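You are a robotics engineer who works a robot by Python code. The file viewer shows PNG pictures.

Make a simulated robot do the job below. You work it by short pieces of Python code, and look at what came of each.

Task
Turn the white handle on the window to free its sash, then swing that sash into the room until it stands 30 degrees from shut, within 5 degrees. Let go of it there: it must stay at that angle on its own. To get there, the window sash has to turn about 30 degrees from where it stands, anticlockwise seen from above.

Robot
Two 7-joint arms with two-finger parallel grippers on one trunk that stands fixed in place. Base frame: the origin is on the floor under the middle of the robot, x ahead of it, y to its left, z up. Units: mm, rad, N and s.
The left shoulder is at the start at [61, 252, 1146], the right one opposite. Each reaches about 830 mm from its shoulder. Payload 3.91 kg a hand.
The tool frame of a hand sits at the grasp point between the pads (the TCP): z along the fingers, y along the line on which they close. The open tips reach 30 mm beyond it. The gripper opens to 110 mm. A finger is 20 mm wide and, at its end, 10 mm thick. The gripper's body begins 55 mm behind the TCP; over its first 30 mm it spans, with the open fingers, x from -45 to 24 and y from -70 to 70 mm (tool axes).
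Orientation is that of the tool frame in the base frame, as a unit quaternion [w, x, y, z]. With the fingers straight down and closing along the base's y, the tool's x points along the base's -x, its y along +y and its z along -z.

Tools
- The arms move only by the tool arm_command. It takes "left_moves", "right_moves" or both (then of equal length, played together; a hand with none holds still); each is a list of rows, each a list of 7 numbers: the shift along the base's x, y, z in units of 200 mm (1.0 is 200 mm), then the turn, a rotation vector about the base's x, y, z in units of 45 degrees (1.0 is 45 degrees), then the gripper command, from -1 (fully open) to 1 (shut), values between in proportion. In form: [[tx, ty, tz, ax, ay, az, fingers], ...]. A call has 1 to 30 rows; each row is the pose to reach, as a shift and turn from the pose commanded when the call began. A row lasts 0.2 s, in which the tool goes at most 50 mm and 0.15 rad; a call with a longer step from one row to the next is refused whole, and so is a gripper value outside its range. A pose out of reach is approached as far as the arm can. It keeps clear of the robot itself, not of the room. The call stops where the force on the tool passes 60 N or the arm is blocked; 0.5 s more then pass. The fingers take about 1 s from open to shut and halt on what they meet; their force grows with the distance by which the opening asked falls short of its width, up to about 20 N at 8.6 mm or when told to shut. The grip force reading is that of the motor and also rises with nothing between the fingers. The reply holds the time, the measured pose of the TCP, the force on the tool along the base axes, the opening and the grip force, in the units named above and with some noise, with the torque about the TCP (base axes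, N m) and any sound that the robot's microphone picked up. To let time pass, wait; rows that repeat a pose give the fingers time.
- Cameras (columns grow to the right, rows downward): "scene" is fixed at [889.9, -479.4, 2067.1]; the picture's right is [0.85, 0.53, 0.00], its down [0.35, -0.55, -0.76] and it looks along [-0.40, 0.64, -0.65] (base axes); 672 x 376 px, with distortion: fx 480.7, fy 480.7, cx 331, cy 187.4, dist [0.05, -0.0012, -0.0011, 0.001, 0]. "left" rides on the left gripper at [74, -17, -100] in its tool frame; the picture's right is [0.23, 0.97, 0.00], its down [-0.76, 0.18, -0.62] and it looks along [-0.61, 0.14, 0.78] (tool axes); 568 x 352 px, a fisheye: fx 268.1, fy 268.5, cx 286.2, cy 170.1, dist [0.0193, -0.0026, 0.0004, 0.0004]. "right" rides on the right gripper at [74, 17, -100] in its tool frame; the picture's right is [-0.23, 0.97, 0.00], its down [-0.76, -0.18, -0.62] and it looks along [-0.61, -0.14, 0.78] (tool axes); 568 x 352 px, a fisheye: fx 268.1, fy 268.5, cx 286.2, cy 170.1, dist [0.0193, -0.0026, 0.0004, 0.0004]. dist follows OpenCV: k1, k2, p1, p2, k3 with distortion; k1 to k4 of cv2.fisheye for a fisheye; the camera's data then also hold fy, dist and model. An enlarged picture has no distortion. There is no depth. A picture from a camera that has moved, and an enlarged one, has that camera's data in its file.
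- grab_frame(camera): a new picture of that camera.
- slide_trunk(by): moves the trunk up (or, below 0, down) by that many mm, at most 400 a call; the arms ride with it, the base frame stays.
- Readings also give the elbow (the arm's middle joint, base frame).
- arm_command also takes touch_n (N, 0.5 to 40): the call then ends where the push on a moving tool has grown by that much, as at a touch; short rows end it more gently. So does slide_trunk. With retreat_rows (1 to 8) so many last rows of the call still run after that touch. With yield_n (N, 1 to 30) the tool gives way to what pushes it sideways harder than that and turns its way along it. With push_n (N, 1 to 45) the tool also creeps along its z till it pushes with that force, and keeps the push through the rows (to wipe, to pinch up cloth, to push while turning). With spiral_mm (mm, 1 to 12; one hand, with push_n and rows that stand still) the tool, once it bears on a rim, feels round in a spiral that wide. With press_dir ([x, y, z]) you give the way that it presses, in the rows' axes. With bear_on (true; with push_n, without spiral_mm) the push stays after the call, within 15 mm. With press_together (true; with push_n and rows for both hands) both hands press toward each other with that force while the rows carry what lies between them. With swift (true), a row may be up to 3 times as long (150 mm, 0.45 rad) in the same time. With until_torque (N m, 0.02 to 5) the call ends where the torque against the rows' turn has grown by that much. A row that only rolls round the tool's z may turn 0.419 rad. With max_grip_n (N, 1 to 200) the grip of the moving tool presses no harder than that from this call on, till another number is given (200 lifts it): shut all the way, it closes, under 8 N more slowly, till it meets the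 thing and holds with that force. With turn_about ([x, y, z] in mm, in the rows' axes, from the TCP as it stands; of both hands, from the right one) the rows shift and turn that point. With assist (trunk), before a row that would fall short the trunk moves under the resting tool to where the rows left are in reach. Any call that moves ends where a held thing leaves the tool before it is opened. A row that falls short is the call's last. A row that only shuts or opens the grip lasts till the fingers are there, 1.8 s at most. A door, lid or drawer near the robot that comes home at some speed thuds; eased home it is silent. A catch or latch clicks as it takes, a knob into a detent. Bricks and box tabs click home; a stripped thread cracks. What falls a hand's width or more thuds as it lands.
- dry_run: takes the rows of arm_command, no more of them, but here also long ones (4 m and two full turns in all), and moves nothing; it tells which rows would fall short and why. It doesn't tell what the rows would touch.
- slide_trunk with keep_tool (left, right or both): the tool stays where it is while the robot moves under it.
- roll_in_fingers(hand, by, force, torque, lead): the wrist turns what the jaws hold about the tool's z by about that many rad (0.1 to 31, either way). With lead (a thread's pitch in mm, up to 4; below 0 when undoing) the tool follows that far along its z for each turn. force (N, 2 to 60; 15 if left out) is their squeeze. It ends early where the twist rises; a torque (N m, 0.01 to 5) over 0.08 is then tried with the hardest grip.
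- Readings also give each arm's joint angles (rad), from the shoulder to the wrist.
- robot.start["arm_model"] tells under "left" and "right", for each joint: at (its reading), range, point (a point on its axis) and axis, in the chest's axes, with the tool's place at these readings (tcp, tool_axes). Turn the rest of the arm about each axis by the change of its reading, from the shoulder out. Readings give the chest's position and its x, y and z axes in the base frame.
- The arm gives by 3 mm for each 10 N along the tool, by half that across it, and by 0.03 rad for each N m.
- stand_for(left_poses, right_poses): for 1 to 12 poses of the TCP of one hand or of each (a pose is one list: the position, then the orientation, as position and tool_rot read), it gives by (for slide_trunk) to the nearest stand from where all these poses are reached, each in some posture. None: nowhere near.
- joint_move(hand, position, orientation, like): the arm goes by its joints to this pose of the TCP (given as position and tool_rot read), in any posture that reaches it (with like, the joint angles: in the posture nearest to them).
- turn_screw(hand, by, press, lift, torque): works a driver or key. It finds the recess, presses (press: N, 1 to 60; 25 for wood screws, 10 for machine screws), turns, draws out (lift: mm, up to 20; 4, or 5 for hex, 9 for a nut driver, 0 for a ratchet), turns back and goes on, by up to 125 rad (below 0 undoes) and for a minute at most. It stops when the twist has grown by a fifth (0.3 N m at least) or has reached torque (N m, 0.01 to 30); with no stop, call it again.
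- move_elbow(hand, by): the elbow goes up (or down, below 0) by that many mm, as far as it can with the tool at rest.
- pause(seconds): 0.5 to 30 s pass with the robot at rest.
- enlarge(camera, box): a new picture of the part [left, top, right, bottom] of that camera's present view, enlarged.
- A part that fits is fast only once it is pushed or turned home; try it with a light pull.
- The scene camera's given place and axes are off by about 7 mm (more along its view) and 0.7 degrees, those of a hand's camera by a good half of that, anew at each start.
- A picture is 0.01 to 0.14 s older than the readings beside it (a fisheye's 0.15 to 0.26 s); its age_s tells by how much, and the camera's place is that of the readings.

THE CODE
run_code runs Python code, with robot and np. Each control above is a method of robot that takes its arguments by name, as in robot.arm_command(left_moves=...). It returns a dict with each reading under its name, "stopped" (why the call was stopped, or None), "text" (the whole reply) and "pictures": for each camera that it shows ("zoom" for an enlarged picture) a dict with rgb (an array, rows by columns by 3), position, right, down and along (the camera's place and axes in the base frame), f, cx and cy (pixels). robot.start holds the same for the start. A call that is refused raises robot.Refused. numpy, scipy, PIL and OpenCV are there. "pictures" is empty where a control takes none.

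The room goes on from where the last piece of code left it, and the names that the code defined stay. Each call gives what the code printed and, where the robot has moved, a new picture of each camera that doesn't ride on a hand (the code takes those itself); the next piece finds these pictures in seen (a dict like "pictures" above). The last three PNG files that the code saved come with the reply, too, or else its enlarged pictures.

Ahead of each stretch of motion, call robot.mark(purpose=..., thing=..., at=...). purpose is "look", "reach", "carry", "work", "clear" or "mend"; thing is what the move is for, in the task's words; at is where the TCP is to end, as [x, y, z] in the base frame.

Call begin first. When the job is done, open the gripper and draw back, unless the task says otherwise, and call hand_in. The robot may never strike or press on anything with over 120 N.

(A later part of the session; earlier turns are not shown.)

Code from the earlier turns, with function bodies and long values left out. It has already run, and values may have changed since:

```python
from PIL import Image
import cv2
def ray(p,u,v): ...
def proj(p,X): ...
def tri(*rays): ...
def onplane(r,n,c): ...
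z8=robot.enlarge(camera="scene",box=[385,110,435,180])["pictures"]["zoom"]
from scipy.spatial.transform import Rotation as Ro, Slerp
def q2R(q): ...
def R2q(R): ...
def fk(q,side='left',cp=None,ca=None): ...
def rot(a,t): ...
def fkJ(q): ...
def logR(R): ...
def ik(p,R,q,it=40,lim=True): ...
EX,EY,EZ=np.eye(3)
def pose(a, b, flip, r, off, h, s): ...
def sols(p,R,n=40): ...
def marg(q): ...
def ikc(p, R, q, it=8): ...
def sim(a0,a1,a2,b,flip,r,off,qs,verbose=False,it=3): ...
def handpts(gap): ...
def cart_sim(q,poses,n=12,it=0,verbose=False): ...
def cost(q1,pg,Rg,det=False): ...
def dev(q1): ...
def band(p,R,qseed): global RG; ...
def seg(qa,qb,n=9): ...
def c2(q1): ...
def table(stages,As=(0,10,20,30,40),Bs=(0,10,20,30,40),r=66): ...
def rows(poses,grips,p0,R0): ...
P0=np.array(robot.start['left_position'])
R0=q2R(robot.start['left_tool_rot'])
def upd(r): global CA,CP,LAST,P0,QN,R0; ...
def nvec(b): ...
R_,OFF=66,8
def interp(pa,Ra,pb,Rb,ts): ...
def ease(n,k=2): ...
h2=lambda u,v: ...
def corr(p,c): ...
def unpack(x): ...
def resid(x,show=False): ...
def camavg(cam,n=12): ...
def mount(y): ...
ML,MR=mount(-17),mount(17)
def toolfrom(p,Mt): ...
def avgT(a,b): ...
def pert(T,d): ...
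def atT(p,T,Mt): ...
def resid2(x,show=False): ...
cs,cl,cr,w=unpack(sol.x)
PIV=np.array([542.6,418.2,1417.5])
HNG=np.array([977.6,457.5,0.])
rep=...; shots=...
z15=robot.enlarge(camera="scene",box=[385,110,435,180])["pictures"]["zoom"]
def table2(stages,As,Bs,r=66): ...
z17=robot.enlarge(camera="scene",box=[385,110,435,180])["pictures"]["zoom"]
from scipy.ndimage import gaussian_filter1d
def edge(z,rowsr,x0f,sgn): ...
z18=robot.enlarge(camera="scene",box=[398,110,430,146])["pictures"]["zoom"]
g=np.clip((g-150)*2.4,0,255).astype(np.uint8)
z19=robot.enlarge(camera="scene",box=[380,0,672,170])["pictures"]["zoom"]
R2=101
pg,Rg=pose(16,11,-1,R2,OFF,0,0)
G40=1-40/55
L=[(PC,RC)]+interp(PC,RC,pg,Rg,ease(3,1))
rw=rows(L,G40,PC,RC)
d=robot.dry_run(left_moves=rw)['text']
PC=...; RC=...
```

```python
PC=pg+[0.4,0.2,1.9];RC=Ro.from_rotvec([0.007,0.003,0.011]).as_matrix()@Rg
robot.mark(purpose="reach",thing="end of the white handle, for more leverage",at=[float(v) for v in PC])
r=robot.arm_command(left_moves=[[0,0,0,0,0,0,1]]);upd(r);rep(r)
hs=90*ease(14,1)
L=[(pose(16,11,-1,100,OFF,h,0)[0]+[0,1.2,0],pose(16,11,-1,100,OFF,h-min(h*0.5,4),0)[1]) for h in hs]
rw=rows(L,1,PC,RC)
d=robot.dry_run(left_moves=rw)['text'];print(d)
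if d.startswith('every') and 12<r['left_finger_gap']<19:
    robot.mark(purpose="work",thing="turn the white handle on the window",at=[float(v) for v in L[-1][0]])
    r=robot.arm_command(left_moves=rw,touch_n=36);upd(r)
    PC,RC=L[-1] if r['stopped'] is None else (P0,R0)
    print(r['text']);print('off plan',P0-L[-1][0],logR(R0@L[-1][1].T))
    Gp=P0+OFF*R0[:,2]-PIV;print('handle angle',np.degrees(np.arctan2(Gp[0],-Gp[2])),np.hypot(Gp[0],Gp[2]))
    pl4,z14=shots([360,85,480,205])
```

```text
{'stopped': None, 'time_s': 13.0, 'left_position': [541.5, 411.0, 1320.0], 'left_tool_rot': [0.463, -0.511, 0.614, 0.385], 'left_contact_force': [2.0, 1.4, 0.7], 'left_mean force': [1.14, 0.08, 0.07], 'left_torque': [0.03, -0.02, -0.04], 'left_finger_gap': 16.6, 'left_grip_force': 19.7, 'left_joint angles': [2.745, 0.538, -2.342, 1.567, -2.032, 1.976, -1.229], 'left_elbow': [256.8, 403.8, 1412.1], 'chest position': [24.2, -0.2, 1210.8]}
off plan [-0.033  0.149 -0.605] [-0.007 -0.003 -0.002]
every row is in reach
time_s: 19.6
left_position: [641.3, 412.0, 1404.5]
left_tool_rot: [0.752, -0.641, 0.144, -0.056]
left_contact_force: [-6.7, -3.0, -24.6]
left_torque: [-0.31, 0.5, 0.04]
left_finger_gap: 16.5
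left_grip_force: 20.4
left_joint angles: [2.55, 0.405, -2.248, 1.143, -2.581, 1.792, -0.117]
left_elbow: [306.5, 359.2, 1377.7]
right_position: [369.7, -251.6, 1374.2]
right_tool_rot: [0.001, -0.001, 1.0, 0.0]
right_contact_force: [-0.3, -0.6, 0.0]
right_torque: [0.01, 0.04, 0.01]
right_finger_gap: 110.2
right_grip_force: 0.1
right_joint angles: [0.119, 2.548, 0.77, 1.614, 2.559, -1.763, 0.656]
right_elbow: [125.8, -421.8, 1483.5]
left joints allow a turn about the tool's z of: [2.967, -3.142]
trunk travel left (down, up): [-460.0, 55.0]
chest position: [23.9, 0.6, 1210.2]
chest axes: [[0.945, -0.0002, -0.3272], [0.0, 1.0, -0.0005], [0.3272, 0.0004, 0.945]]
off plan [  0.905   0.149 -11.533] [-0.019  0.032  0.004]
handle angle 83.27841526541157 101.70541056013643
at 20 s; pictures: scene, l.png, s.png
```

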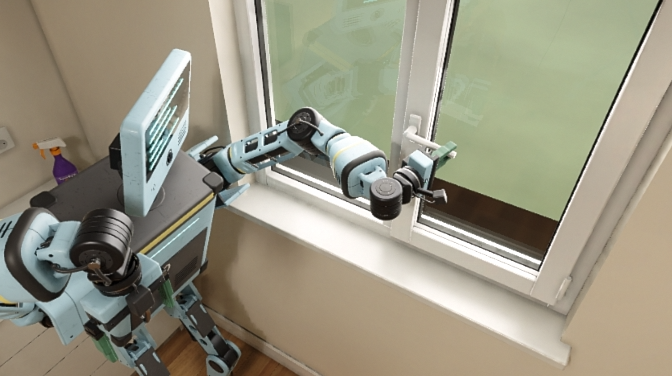

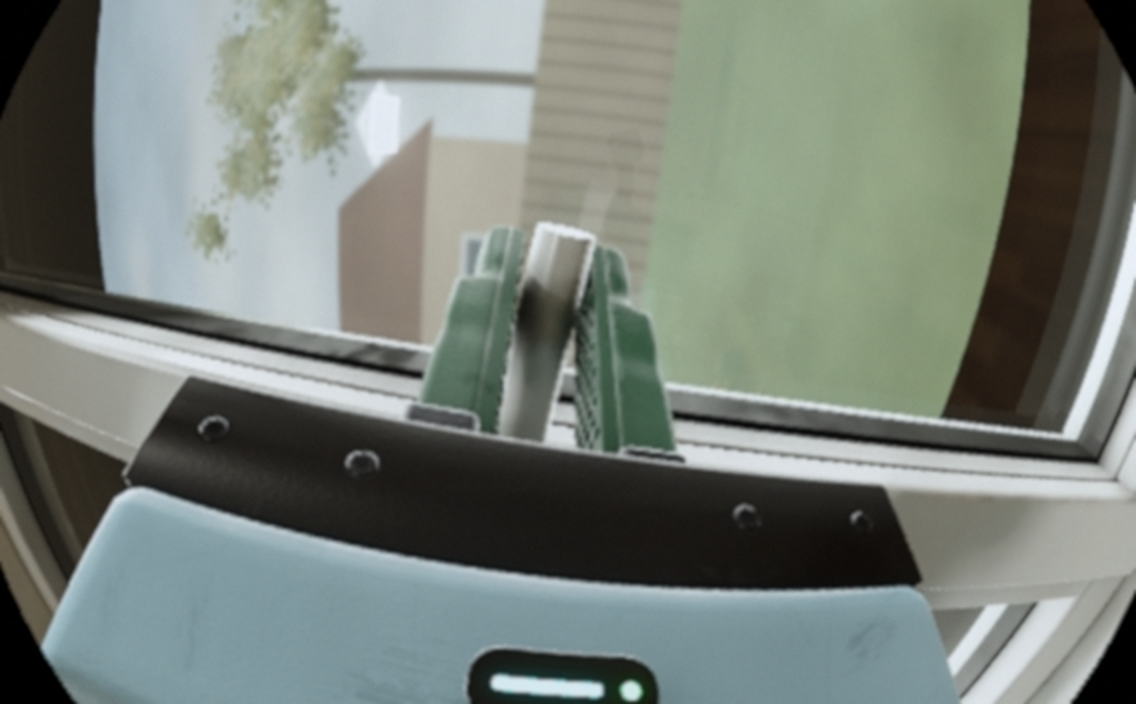

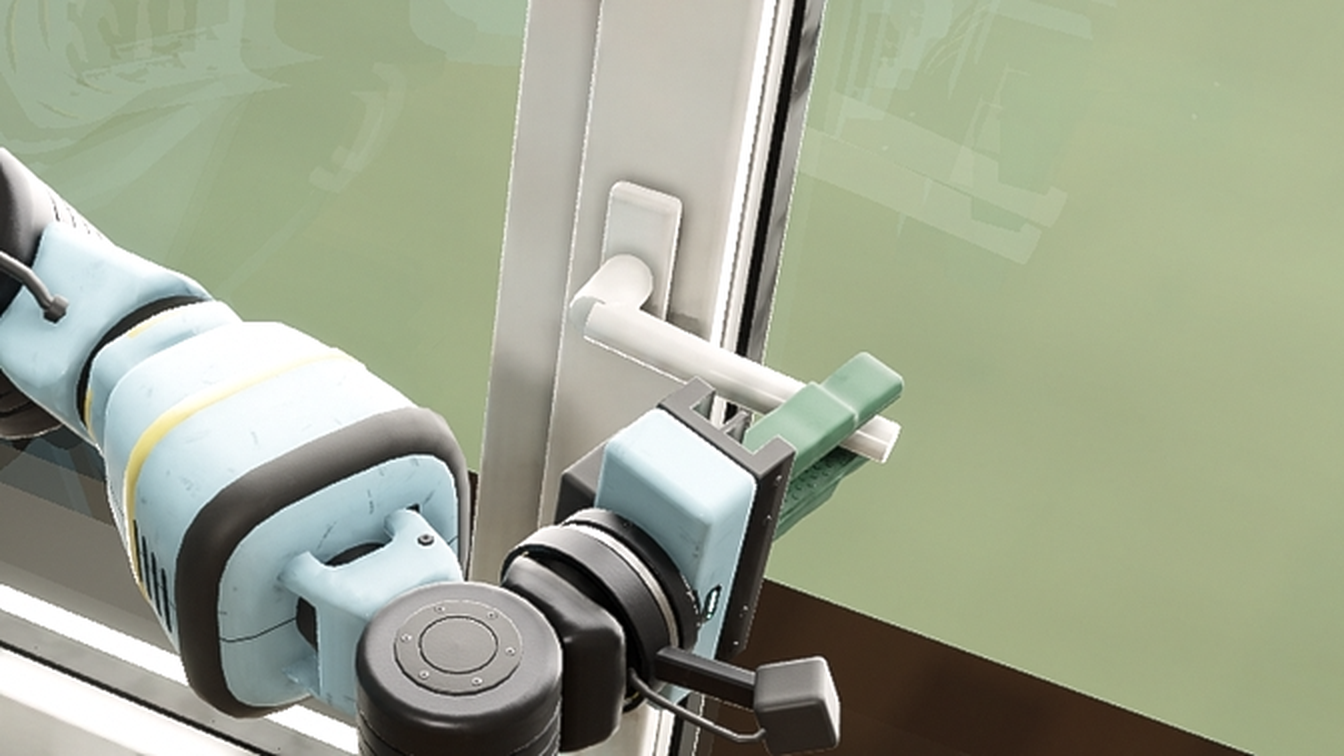

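```python
L=[(pose(16,11,-1,100.5,OFF,h,0)[0]+[0,1.0,0],pose(16,11,-1,100,OFF,h-4,0)[1]) for h in (93.3,96.6)]
robot.mark(purpose="work",thing="turn the white handle on the window",at=[float(v) for v in pose(16,11,-1,100.5,OFF,90,0)[0]])
r=robot.arm_command(left_moves=rows(L,1,PC,RC),touch_n=9);upd(r)
PC,RC=L[-1] if r['stopped'] is None else (P0,R0)
print(r['text']);rep(r)
Gp=P0+OFF*R0[:,2]-PIV;print('handle angle',np.degrees(np.arctan2(Gp[0],-Gp[2])),np.hypot(Gp[0],Gp[2]))
pl4,z14=shots([385,100,465,180])
im=np.array(Image.open('s.png'))
for h in (80,85,90,95):
    u=proj(corr(z14,cs),PIV+rot(-EY,np.radians(h))@[0,0,-117.2])*2+0.5;cv2.circle(im,(int(u[0]),int(u[1])),3,(255,0,0) if h==90 else (0,0,255),-1)
Image.fromarray(im).save('s.png')
q=QN.copy()
for s in (0,5,10,15,20,25,30,31.5):
    p,R=pose(23+18*min(s,30)/30,18+13*min(s,30)/30,-1,52,OFF,90,s);q,e=ik(p,R,q);o=band(p,R,q);print(s,q.round(2),None if o is None else np.round(o[:3],2))
```

```text
time_s: 20.6
left_position: [642.3, 411.2, 1416.1]
left_tool_rot: [0.76, -0.636, 0.101, -0.093]
left_contact_force: [-9.9, -5.9, -31.2]
left_torque: [-0.4, 0.46, 0.05]
left_finger_gap: 16.5
left_grip_force: 19.7
left_joint angles: [2.543, 0.393, -2.241, 1.108, -2.62, 1.792, -0.033]
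left_elbow: [303.1, 357.5, 1378.0]
right_position: [370.1, -251.3, 1373.9]
right_tool_rot: [0.0, -0.001, 1.0, 0.0]
right_contact_force: [0.3, -0.1, 0.7]
right_torque: [0.0, 0.03, 0.01]
right_finger_gap: 110.2
right_grip_force: 0.2
right_joint angles: [0.119, 2.548, 0.77, 1.614, 2.559, -1.761, 0.656]
right_elbow: [124.0, -420.5, 1480.0]
left joints allow a turn about the tool's z of: [2.967, -3.142]
trunk travel left (down, up): [-460.0, 55.0]
chest position: [24.2, 0.9, 1210.2]
chest axes: [[0.9448, -0.0002, -0.3276], [0.0, 1.0, -0.0007], [0.3276, 0.0007, 0.9448]]
{'stopped': None, 'time_s': 20.6, 'left_position': [642.3, 411.2, 1416.1], 'left_tool_rot': [0.76, -0.636, 0.101, -0.093], 'left_contact_force': [-9.9, -5.9, -31.2], 'left_torque': [-0.4, 0.46, 0.05], 'left_finger_gap': 16.5, 'left_grip_force': 19.7, 'left_joint angles': [2.543, 0.393, -2.241, 1.108, -2.62, 1.792, -0.033], 'left_elbow': [303.1, 357.5, 1378.0], 'chest position': [24.2, 0.9, 1210.2]}
off plan [  1.888  -0.451 -11.24 ] [-0.017  0.032  0.001]
handle angle 89.98375651620748 101.87247693461832
0 [ 2.71  0.57 -2.33  1.55 -2.72  1.85 -0.01] [  0.17 384.54 427.66]
5 [ 2.67  0.48 -2.32  1.5  -2.7   1.91 -0.04] [  0.13 350.78 400.49]
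10 [ 2.64  0.38 -2.31  1.42 -2.67  1.95 -0.08] [  0.11 320.76 373.37]
15 [ 2.59  0.28 -2.31  1.31 -2.65  1.97 -0.14] [  0.09 289.14 333.7 ]
20 [ 2.54  0.17 -2.31  1.17 -2.63  1.97 -0.21] [  0.09 256.15 300.79]
25 [ 2.48  0.05 -2.33  0.98 -2.62  1.94 -0.3 ] [  0.1  225.87 262.94]
30 [ 2.38 -0.09 -2.35  0.7  -2.62  1.86 -0.43] [  0.16 189.56 212.56]
31.5 [ 2.32 -0.17 -2.36  0.5  -2.62  1.8  -0.49] [  0.2  169.46 184.13]
at 21 s; pictures: scene, l.png, s.png
```

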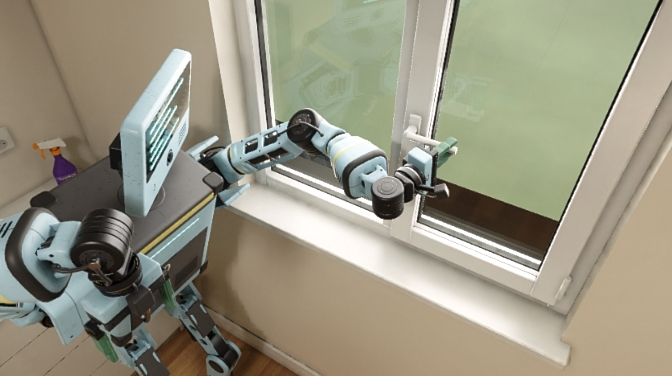

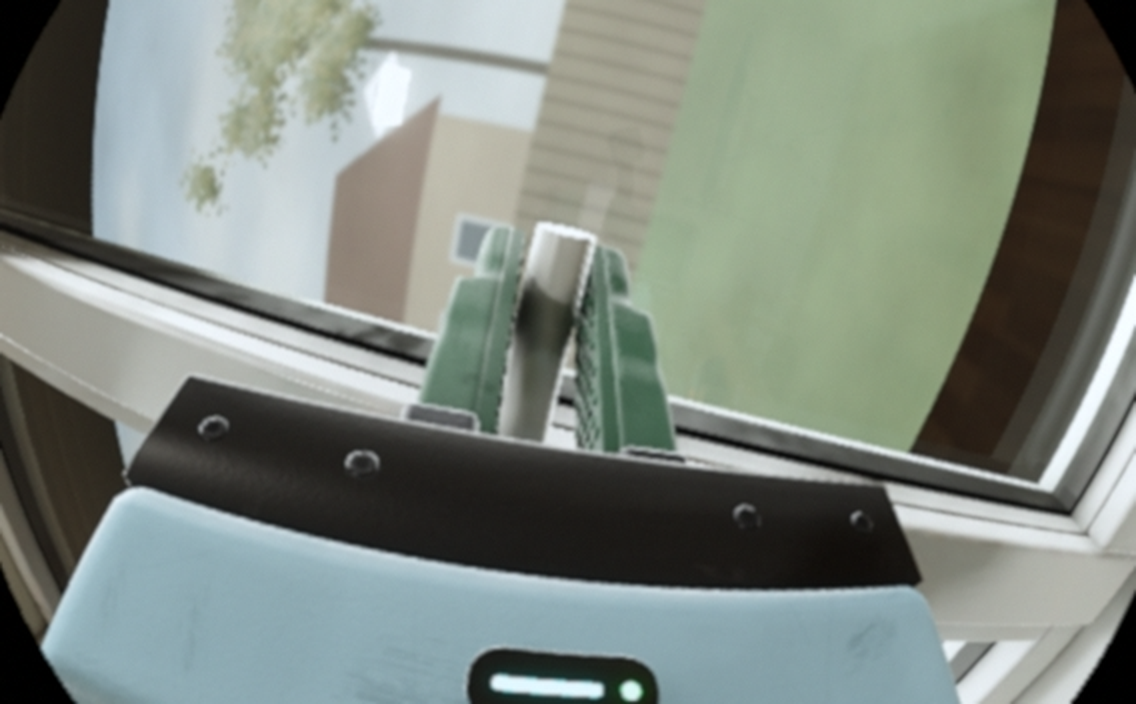

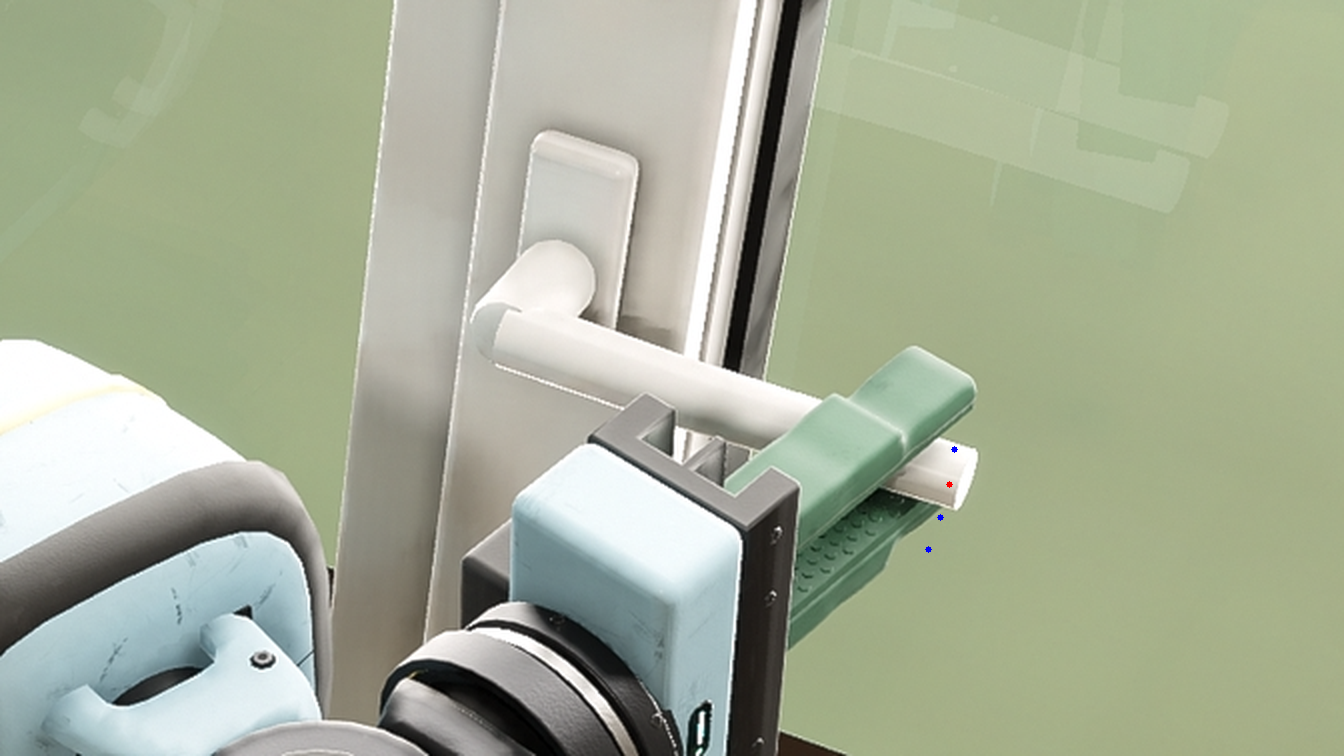

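```python
R3=52;H3=90.4
def swing(s,ds=0):
    t=min(max(s,0),30)/30
    return pose(22+19*t,17+14*t,-1,R3,OFF,H3,s+ds)
pu=pose(16,11,-1,101,OFF,H3,0);pg,Rg=swing(0)
G34=1-34/55
L=[pu,pu]+interp(*pu,pg,Rg,ease(3,1))+[(pg,Rg)]
rw=rows(L,[1]+[G34]*4+[1],PC,RC)
d=robot.dry_run(left_moves=rw+rows([swing(s) for s in (5,10,15,20,25,30,31)],1,PC,RC))['text'];print(d)
if d.startswith('every'):
    robot.mark(purpose="reach",thing="white handle, near its hub, to pull the sash",at=[float(v) for v in pg])
    r=robot.arm_command(left_moves=rw);upd(r);PC,RC=pg,Rg;rep(r)
    pl6,z21=shots([360,85,480,205]);T6=toolfrom(pl6,ML);print(T6[0]-pg,logR(T6[1]@Rg.T),fkJ(QN)[0]-pg)
```

```text
every row is in reach
{'stopped': None, 'time_s': 22.8, 'left_position': [590.9, 411.3, 1414.8], 'left_tool_rot': [0.788, -0.584, 0.153, -0.118], 'left_contact_force': [0.3, -1.5, 0.4], 'left_torque': [0.01, 0.17, 0.01], 'left_finger_gap': 16.4, 'left_grip_force': 20.3, 'left_joint angles': [2.691, 0.564, -2.309, 1.527, -2.716, 1.859, -0.01], 'left_elbow': [263.4, 412.6, 1398.0], 'chest position': [23.7, -0.6, 1208.5]}
off plan [-0.717  0.193 -0.873] [-0.003  0.001 -0.007]
[ 0.628 -0.419 -0.948] [-0.004 -0.001 -0.005] [ 0.464  0.024 -2.172]
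at 23 s; pictures: scene, l.png, s.png
```

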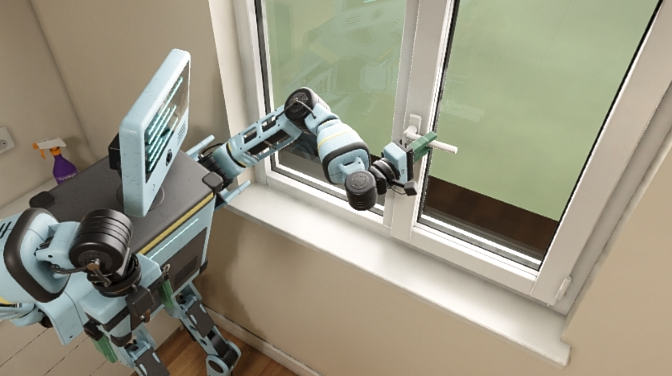

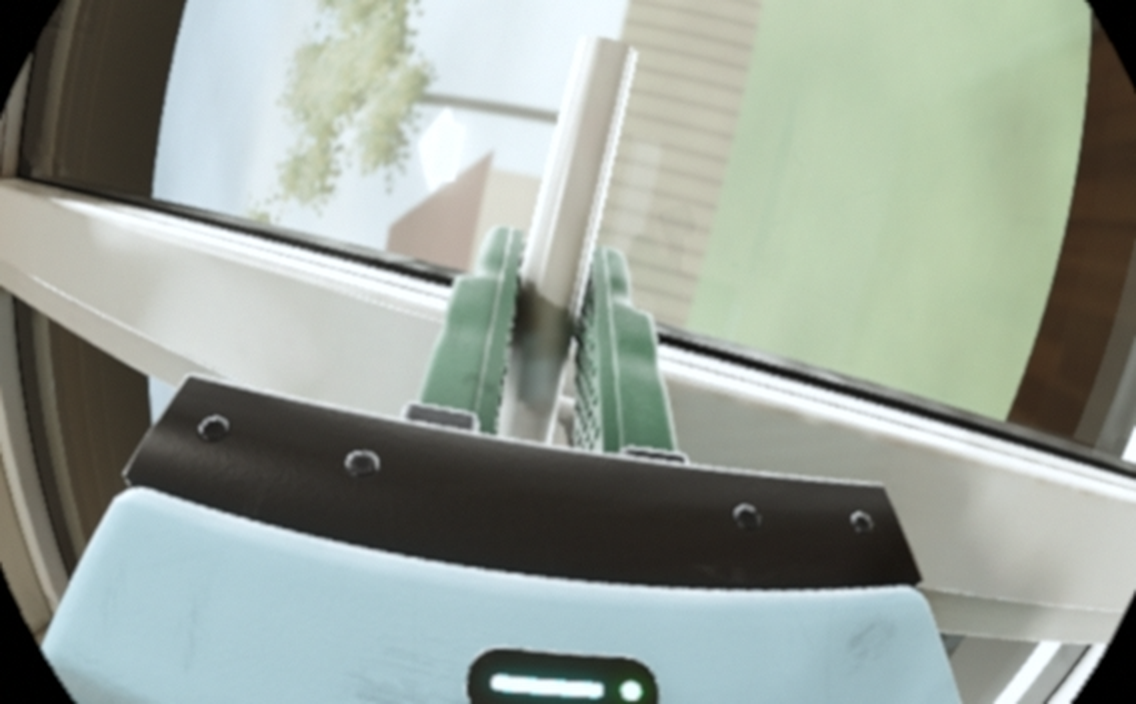

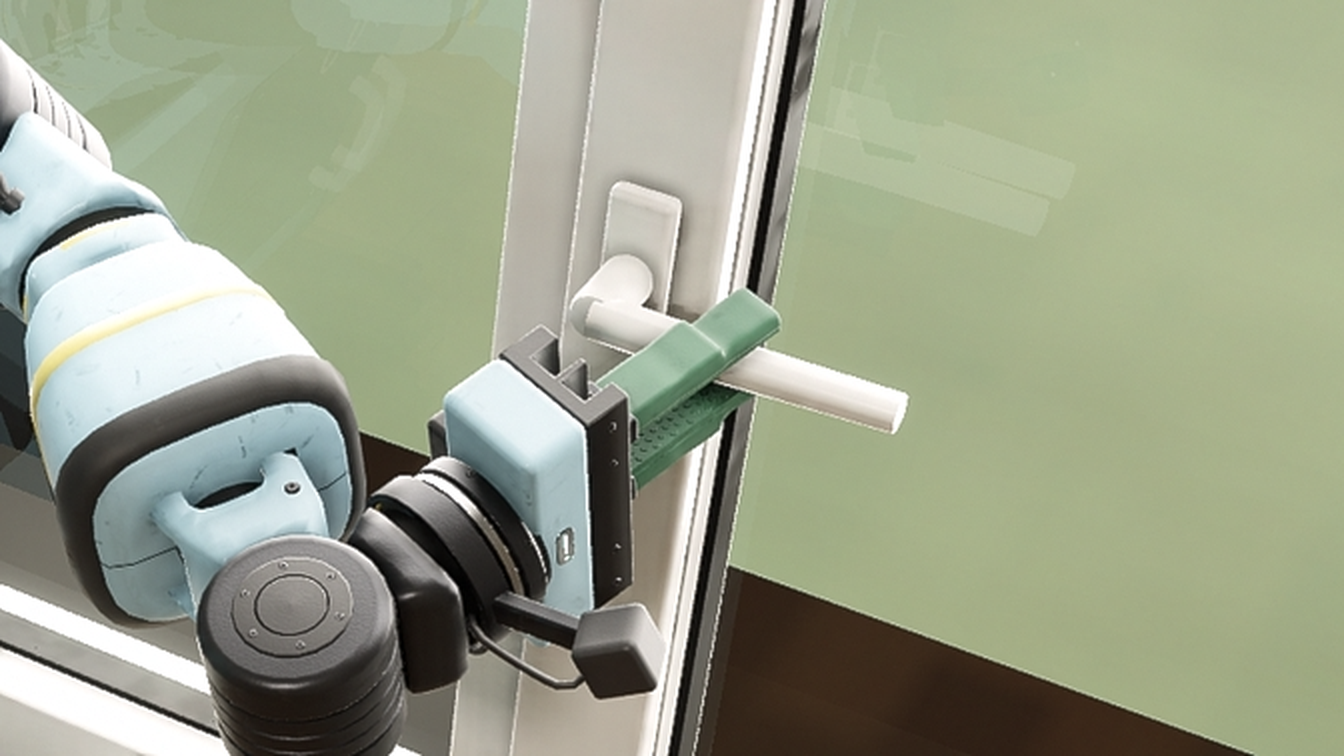

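```python
def swing(s):
    t=min(max(s-2.5,0)/27.5,1)
    return pose(22+19*t**0.8,17+14*t,-1,R3,OFF,H3,s)
L=[swing(s) for s in (1.2,2.5,4)]
robot.mark(purpose="work",thing="swing the window sash into the room",at=[float(v) for v in swing(30)[0]])
r=robot.arm_command(left_moves=rows(L,1,PC,RC),touch_n=35);upd(r)
PC,RC=L[-1] if r['stopped'] is None else (P0,R0)
print(r['text'][-400:]);rep(r)
pl7,z22=shots([360,85,480,205])
```

```text
.03, 0.0, -0.04]
right_finger_gap: 110.2
right_grip_force: 0.0
right_joint angles: [0.119, 2.548, 0.768, 1.614, 2.559, -1.761, 0.656]
right_elbow: [124.0, -420.5, 1480.0]
left joints allow a turn about the tool's z of: [3.142, -3.142]
trunk travel left (down, up): [-460.0, 55.0]
chest position: [24.1, -0.3, 1208.5]
chest axes: [[0.9451, 0.0, -0.3268], [0.0, 1.0, -0.0001], [0.3268, 0.0001, 0.9451]]
{'stopped': None, 'time_s': 24.2, 'left_position': [597.2, 385.1, 1413.9], 'left_tool_rot': [0.794, -0.583, 0.144, -0.094], 'left_contact_force': [0.9, 1.6, -0.4], 'left_torque': [0.02, 0.15, 0.24], 'left_finger_gap': 16.4, 'left_grip_force': 20.2, 'left_joint angles': [2.658, 0.482, -2.292, 1.466, -2.684, 1.922, -0.031], 'left_elbow': [279.0, 386.4, 1398.3], 'chest position': [24.1, -0.3, 1208.5]}
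off plan [ 1.653  0.696 -1.708] [-0.002  0.003  0.004]
at 24 s; pictures: scene, l.png, s.png
```

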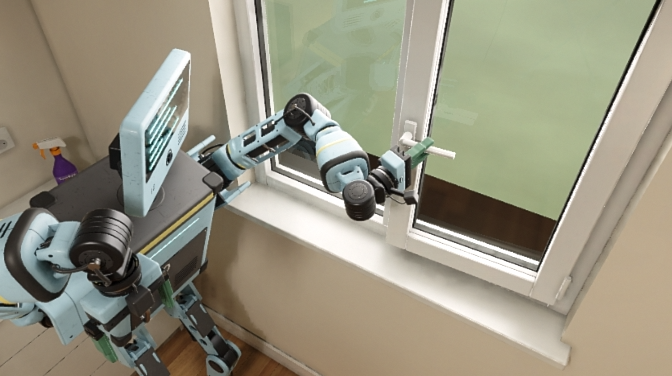

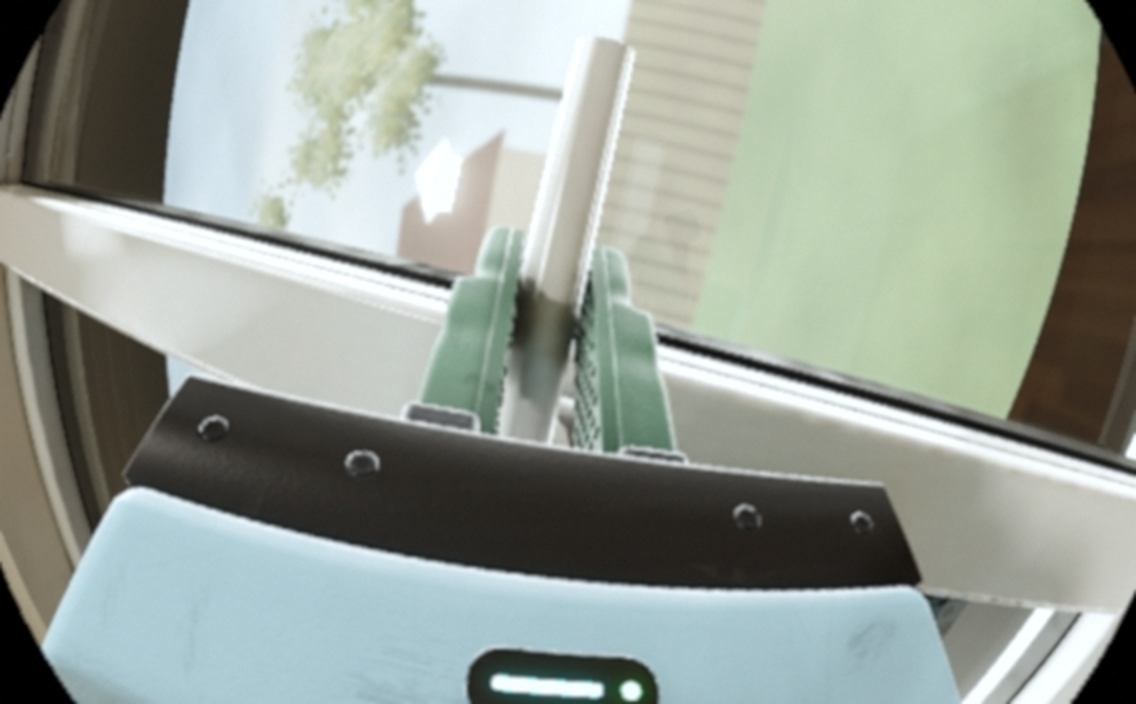

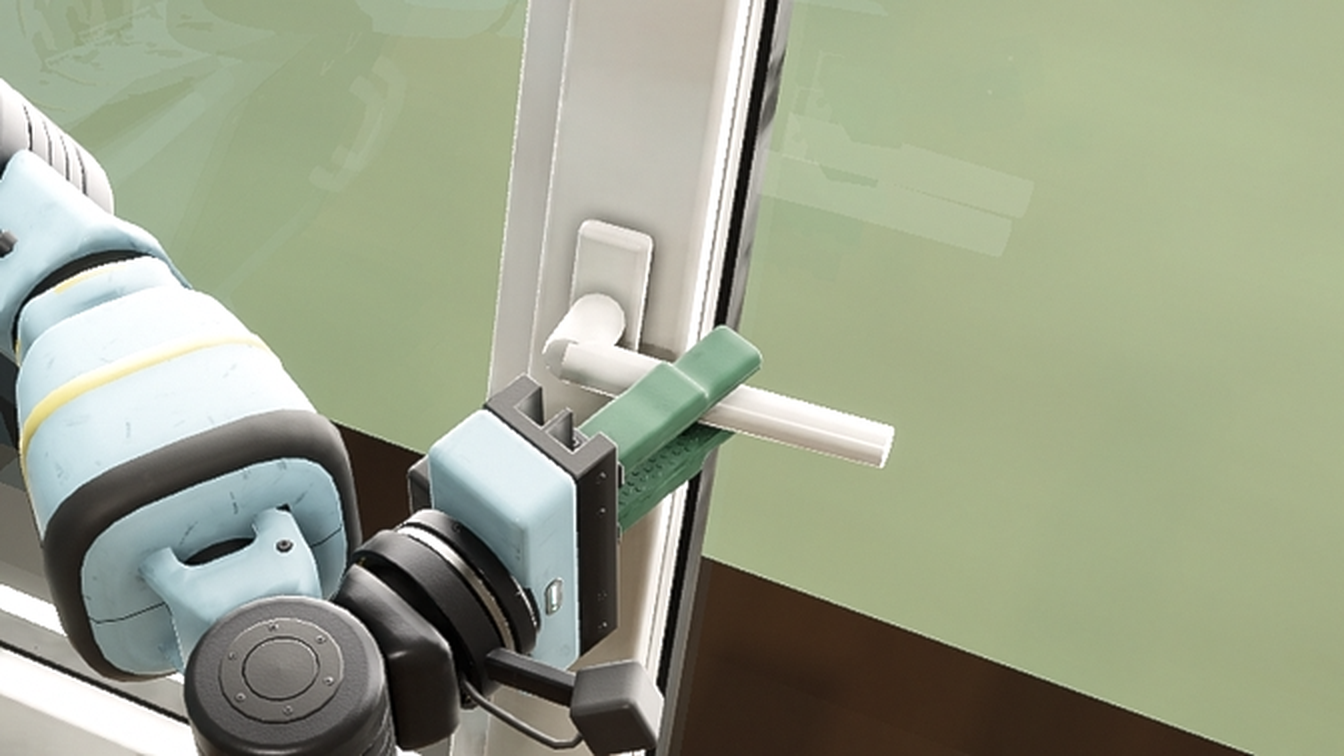

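```python
L=[swing(s) for s in 4+26*ease(16,3)]
rw=rows(L,1,PC,RC)
d=robot.dry_run(left_moves=rw)['text'];print(d)
if d.startswith('every'):
    robot.mark(purpose="work",thing="swing the window sash into the room",at=[float(v) for v in L[-1][0]])
    r=robot.arm_command(left_moves=rw);upd(r)
    PC,RC=L[-1] if r['stopped'] is None else (P0,R0)
    rep(r)
    pl8,z23=shots([330,120,500,240])
    z24=robot.enlarge(camera="scene",box=[350,230,590,350])["pictures"]["zoom"]
    def sashpt(a,b,z,s):
        X=np.array([w['px']+a,w['py']+b,z]);return HNG+rot(EZ,np.radians(s))@(X-HNG)
    def overlay(z,name):
        im=np.array(Image.fromarray(z['rgb']).resize((1344,756),Image.LANCZOS))
        for s in (25,30,35):
            for a in (w['xl'],w['xj'],w['xj2'],w['xr']):
                u=proj(corr(z,cs),sashpt(a,0,w['zb'],s))*2+0.5;cv2.circle(im,(int(u[0]),int(u[1])),3,(255,0,0) if s==30 else (0,0,255),-1)
        Image.fromarray(im).save(name)
    overlay(z24,'ang.png')
```

```text
every row is in reach
{'stopped': None, 'time_s': 27.8, 'left_position': [664.7, 224.7, 1413.1], 'left_tool_rot': [0.831, -0.527, 0.173, 0.044], 'left_contact_force': [1.2, 3.0, -0.5], 'left_torque': [-0.1, 0.21, 0.32], 'left_finger_gap': 16.5, 'left_grip_force': 19.9, 'left_joint angles': [2.377, -0.089, -2.342, 0.688, -2.625, 1.857, -0.426], 'left_elbow': [346.4, 199.8, 1335.7], 'chest position': [24.6, -0.1, 1208.6]}
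off plan [ 1.078 -0.169 -1.617] [-0.009  0.002  0.002]
at 28 s; pictures: scene, l.png, s.png, ang.png
```

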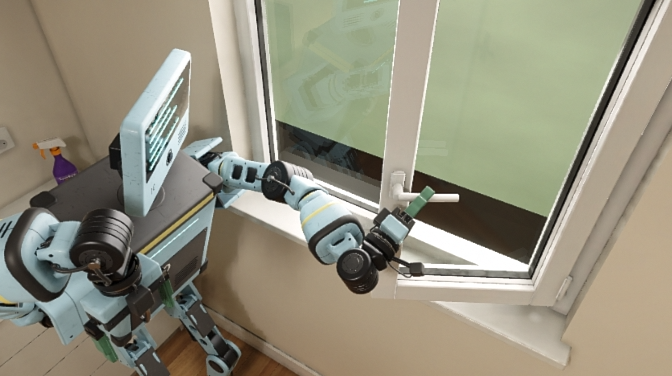

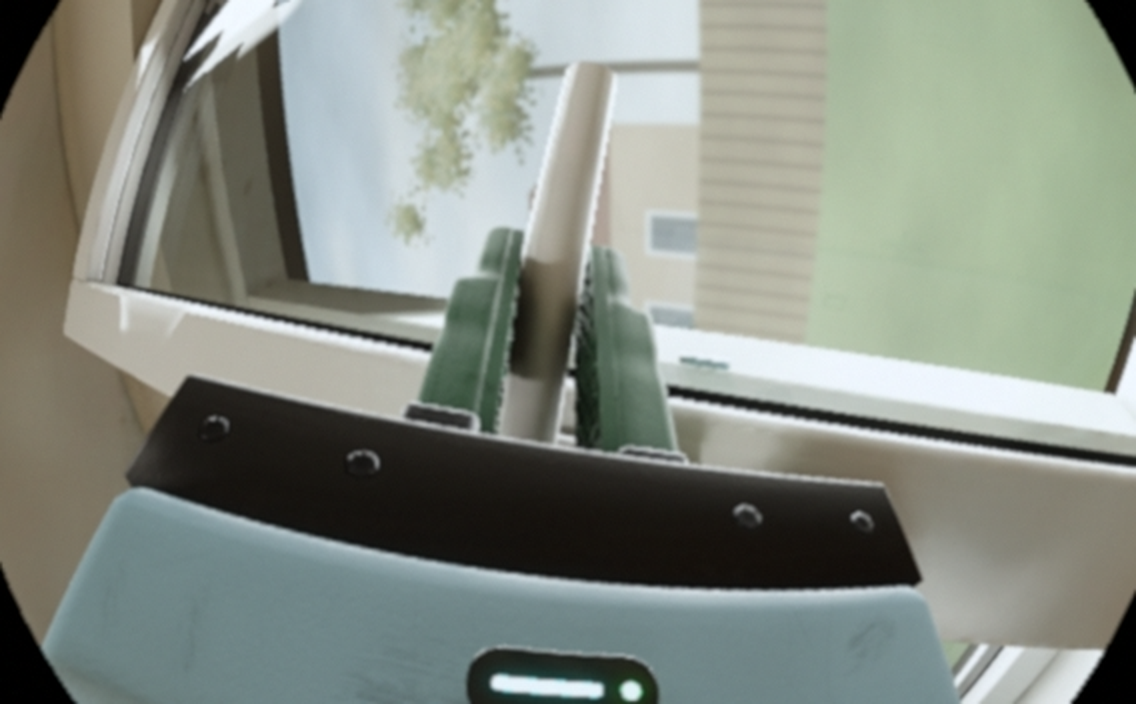

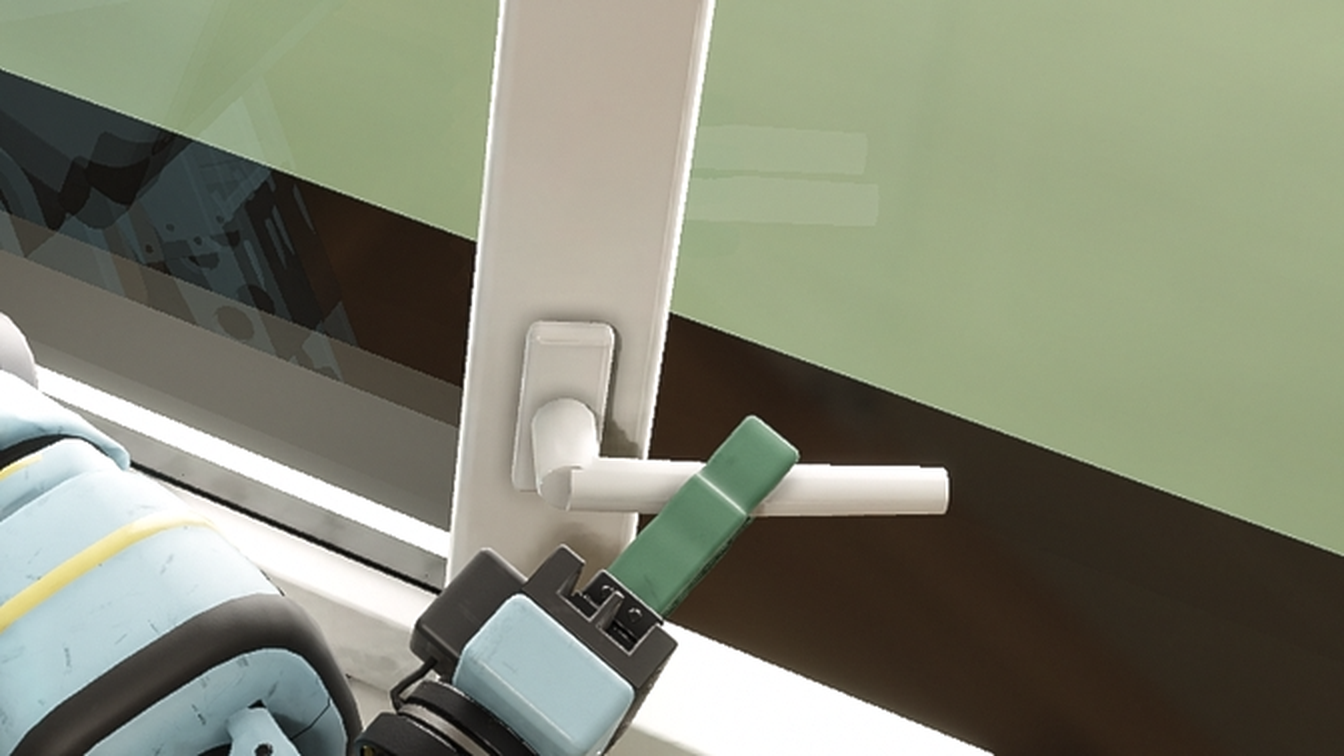

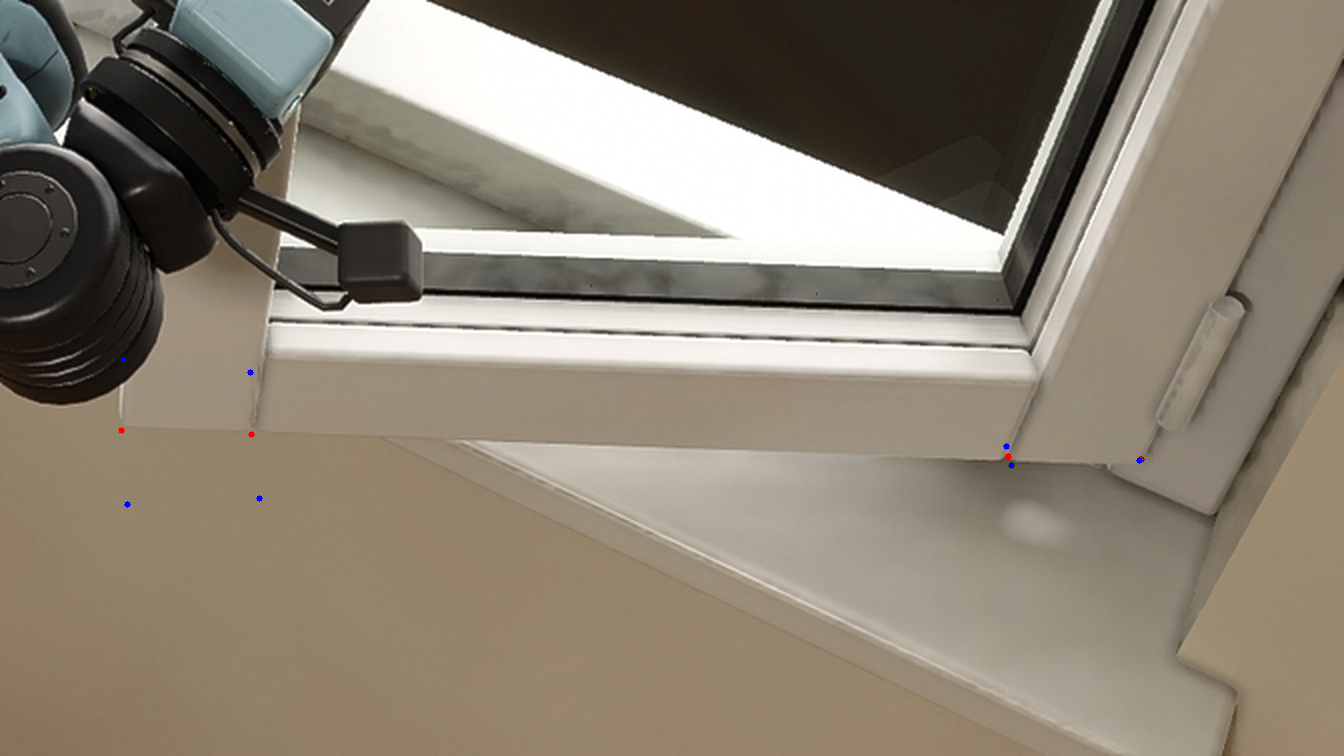

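```python
G44=1-44/55
zt=RC[:,2]
L=[(PC,RC),(PC-12*zt,RC),(PC-35*zt+[-2,0,0],rot(EZ,-0.02)@RC),(PC-65*zt+[-8,0,0],rot(EZ,-0.08)@RC),(PC-95*zt+[-18,0,3],rot(EZ,-0.17)@RC),(PC-115*zt+[-28,0,6],rot(EZ,-0.25)@RC),(PC-124*zt+[-33,0,8],rot(EZ,-0.29)@RC)]
rw=rows(L,[G44]*4+[-1]*3,PC,RC)
q=QN.copy();nn=rot(EZ,np.radians(30))@EY;c0=sashpt(0,0,1400,30)@nn
for (p,R),g in zip(L,[44]*4+[110]*3):
    q,e=ik(p,R,q);print(p.round(),q.round(2),round(e,3),'hand to sash face',round(c0-((p+handpts(g)@R.T)@nn).max()))
d=robot.dry_run(left_moves=rw)['text'];print(d)
if d.startswith('every'):
    robot.mark(purpose="clear",thing="white handle on the window",at=[float(v) for v in L[-1][0]])
    r=robot.arm_command(left_moves=rw);upd(r);PC,RC=L[-1];rep(r)
    z25=robot.enlarge(camera="scene",box=[350,230,590,350])["pictures"]["zoom"];overlay(z25,'ang1.png')
    r=robot.pause(seconds=2);print(r['time_s'],r.get('left_mean force'))
    z26=robot.enlarge(camera="scene",box=[350,230,590,350])["pictures"]["zoom"];overlay(z26,'ang2.png')
```

```text
[ 664.  225. 1415.] [ 2.38 -0.08 -2.34  0.7  -2.63  1.86 -0.42] 0.0 hand to sash face 7
[ 661.  214. 1410.] [ 2.38 -0.1  -2.34  0.7  -2.62  1.88 -0.42] 0.0 hand to sash face 15
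[ 653.  194. 1401.] [ 2.39 -0.12 -2.33  0.76 -2.62  1.93 -0.4 ] 0.0 hand to sash face 29
[ 640.  167. 1389.] [ 2.42 -0.11 -2.3   0.9  -2.61  1.99 -0.34] 0.0 hand to sash face 46
[ 623.  141. 1380.] [ 2.5  -0.14 -2.35  1.07 -2.49  2.   -0.23] 0.0 hand to sash face 45
[ 608.  123. 1375.] [ 2.56 -0.14 -2.35  1.19 -2.42  2.01 -0.14] 0.0 hand to sash face 55
[ 601.  115. 1374.] [ 2.59 -0.14 -2.35  1.25 -2.41  2.01 -0.11] 0.0 hand to sash face 60
every row is in reach
{'stopped': None, 'time_s': 29.9, 'left_position': [598.9, 114.3, 1374.5], 'left_tool_rot': [0.83, -0.492, 0.248, -0.081], 'left_contact_force': [-0.1, -0.3, 0.4], 'left_torque': [-0.01, -0.01, -0.02], 'left_finger_gap': 109.7, 'left_grip_force': 0.1, 'left_joint angles': [2.585, -0.136, -2.34, 1.26, -2.417, 2.007, -0.108], 'left_elbow': [309.4, 185.4, 1394.9], 'chest position': [23.7, 1.0, 1210.4]}
off plan [-1.672 -0.593  0.549] [-0.001  0.    -0.008]
31.9 [0.02, 0.07, -0.1]
at 32 s; pictures: scene, ang1.png, ang2.png
```

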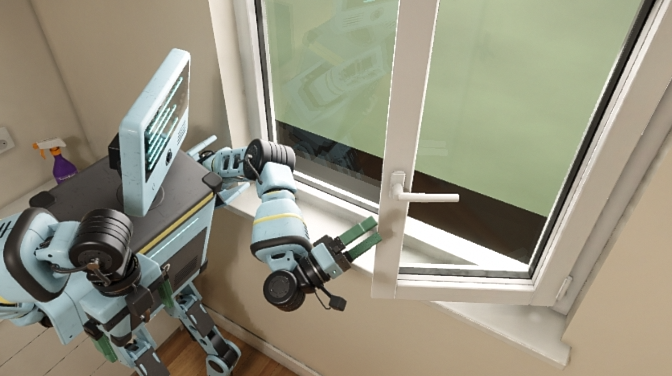

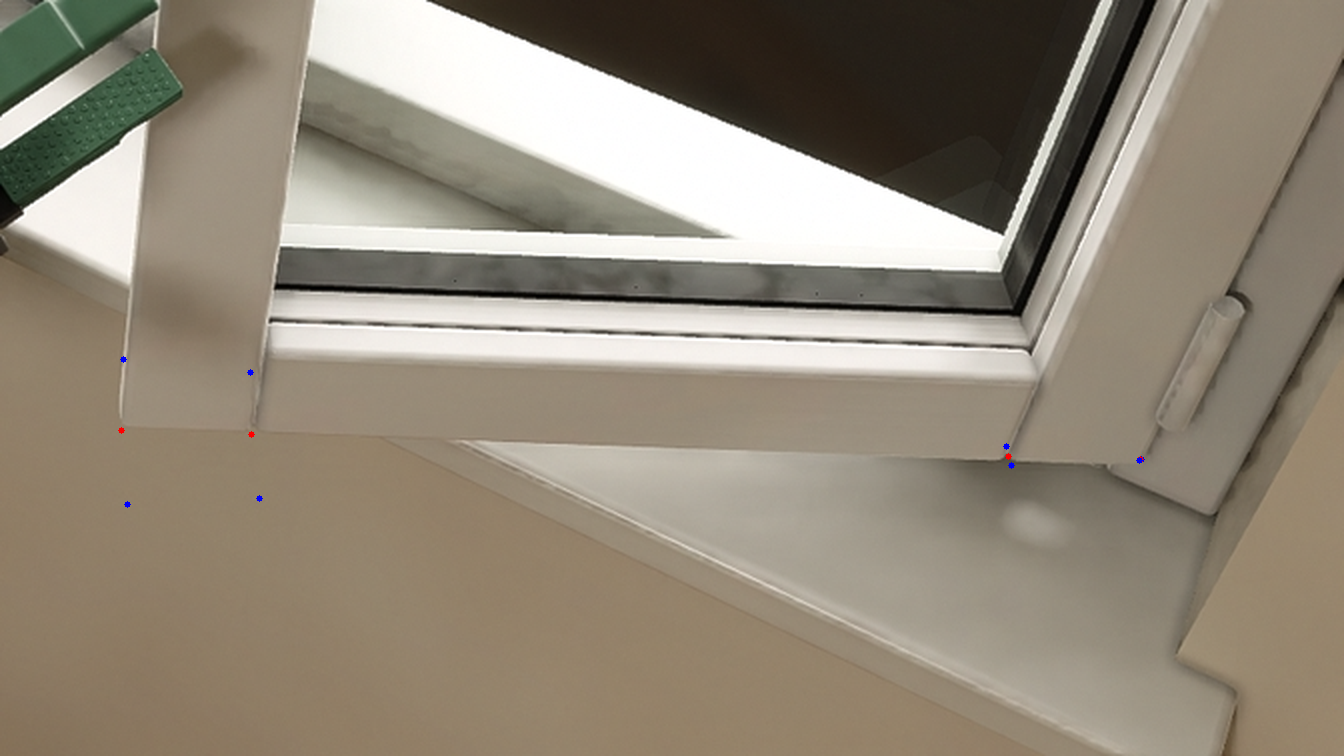

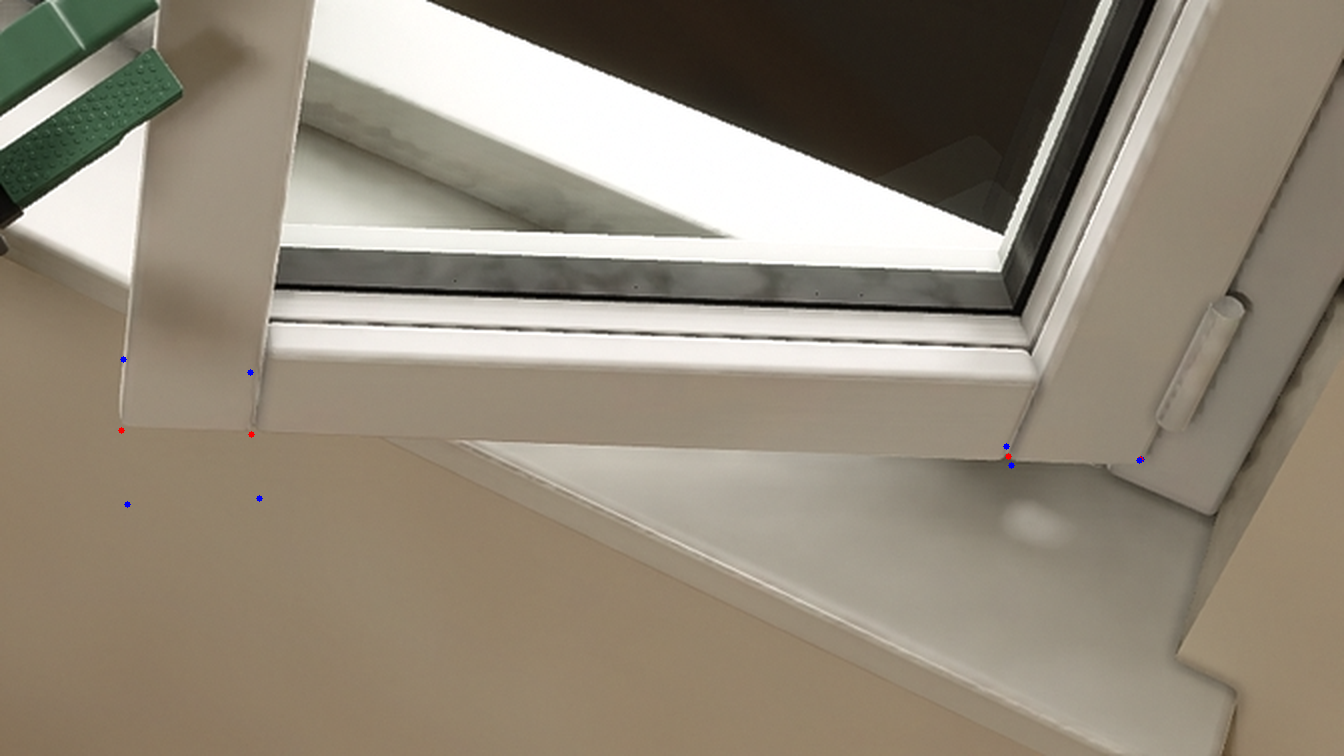

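Request:
hand_in()

```text
Handed in.
```

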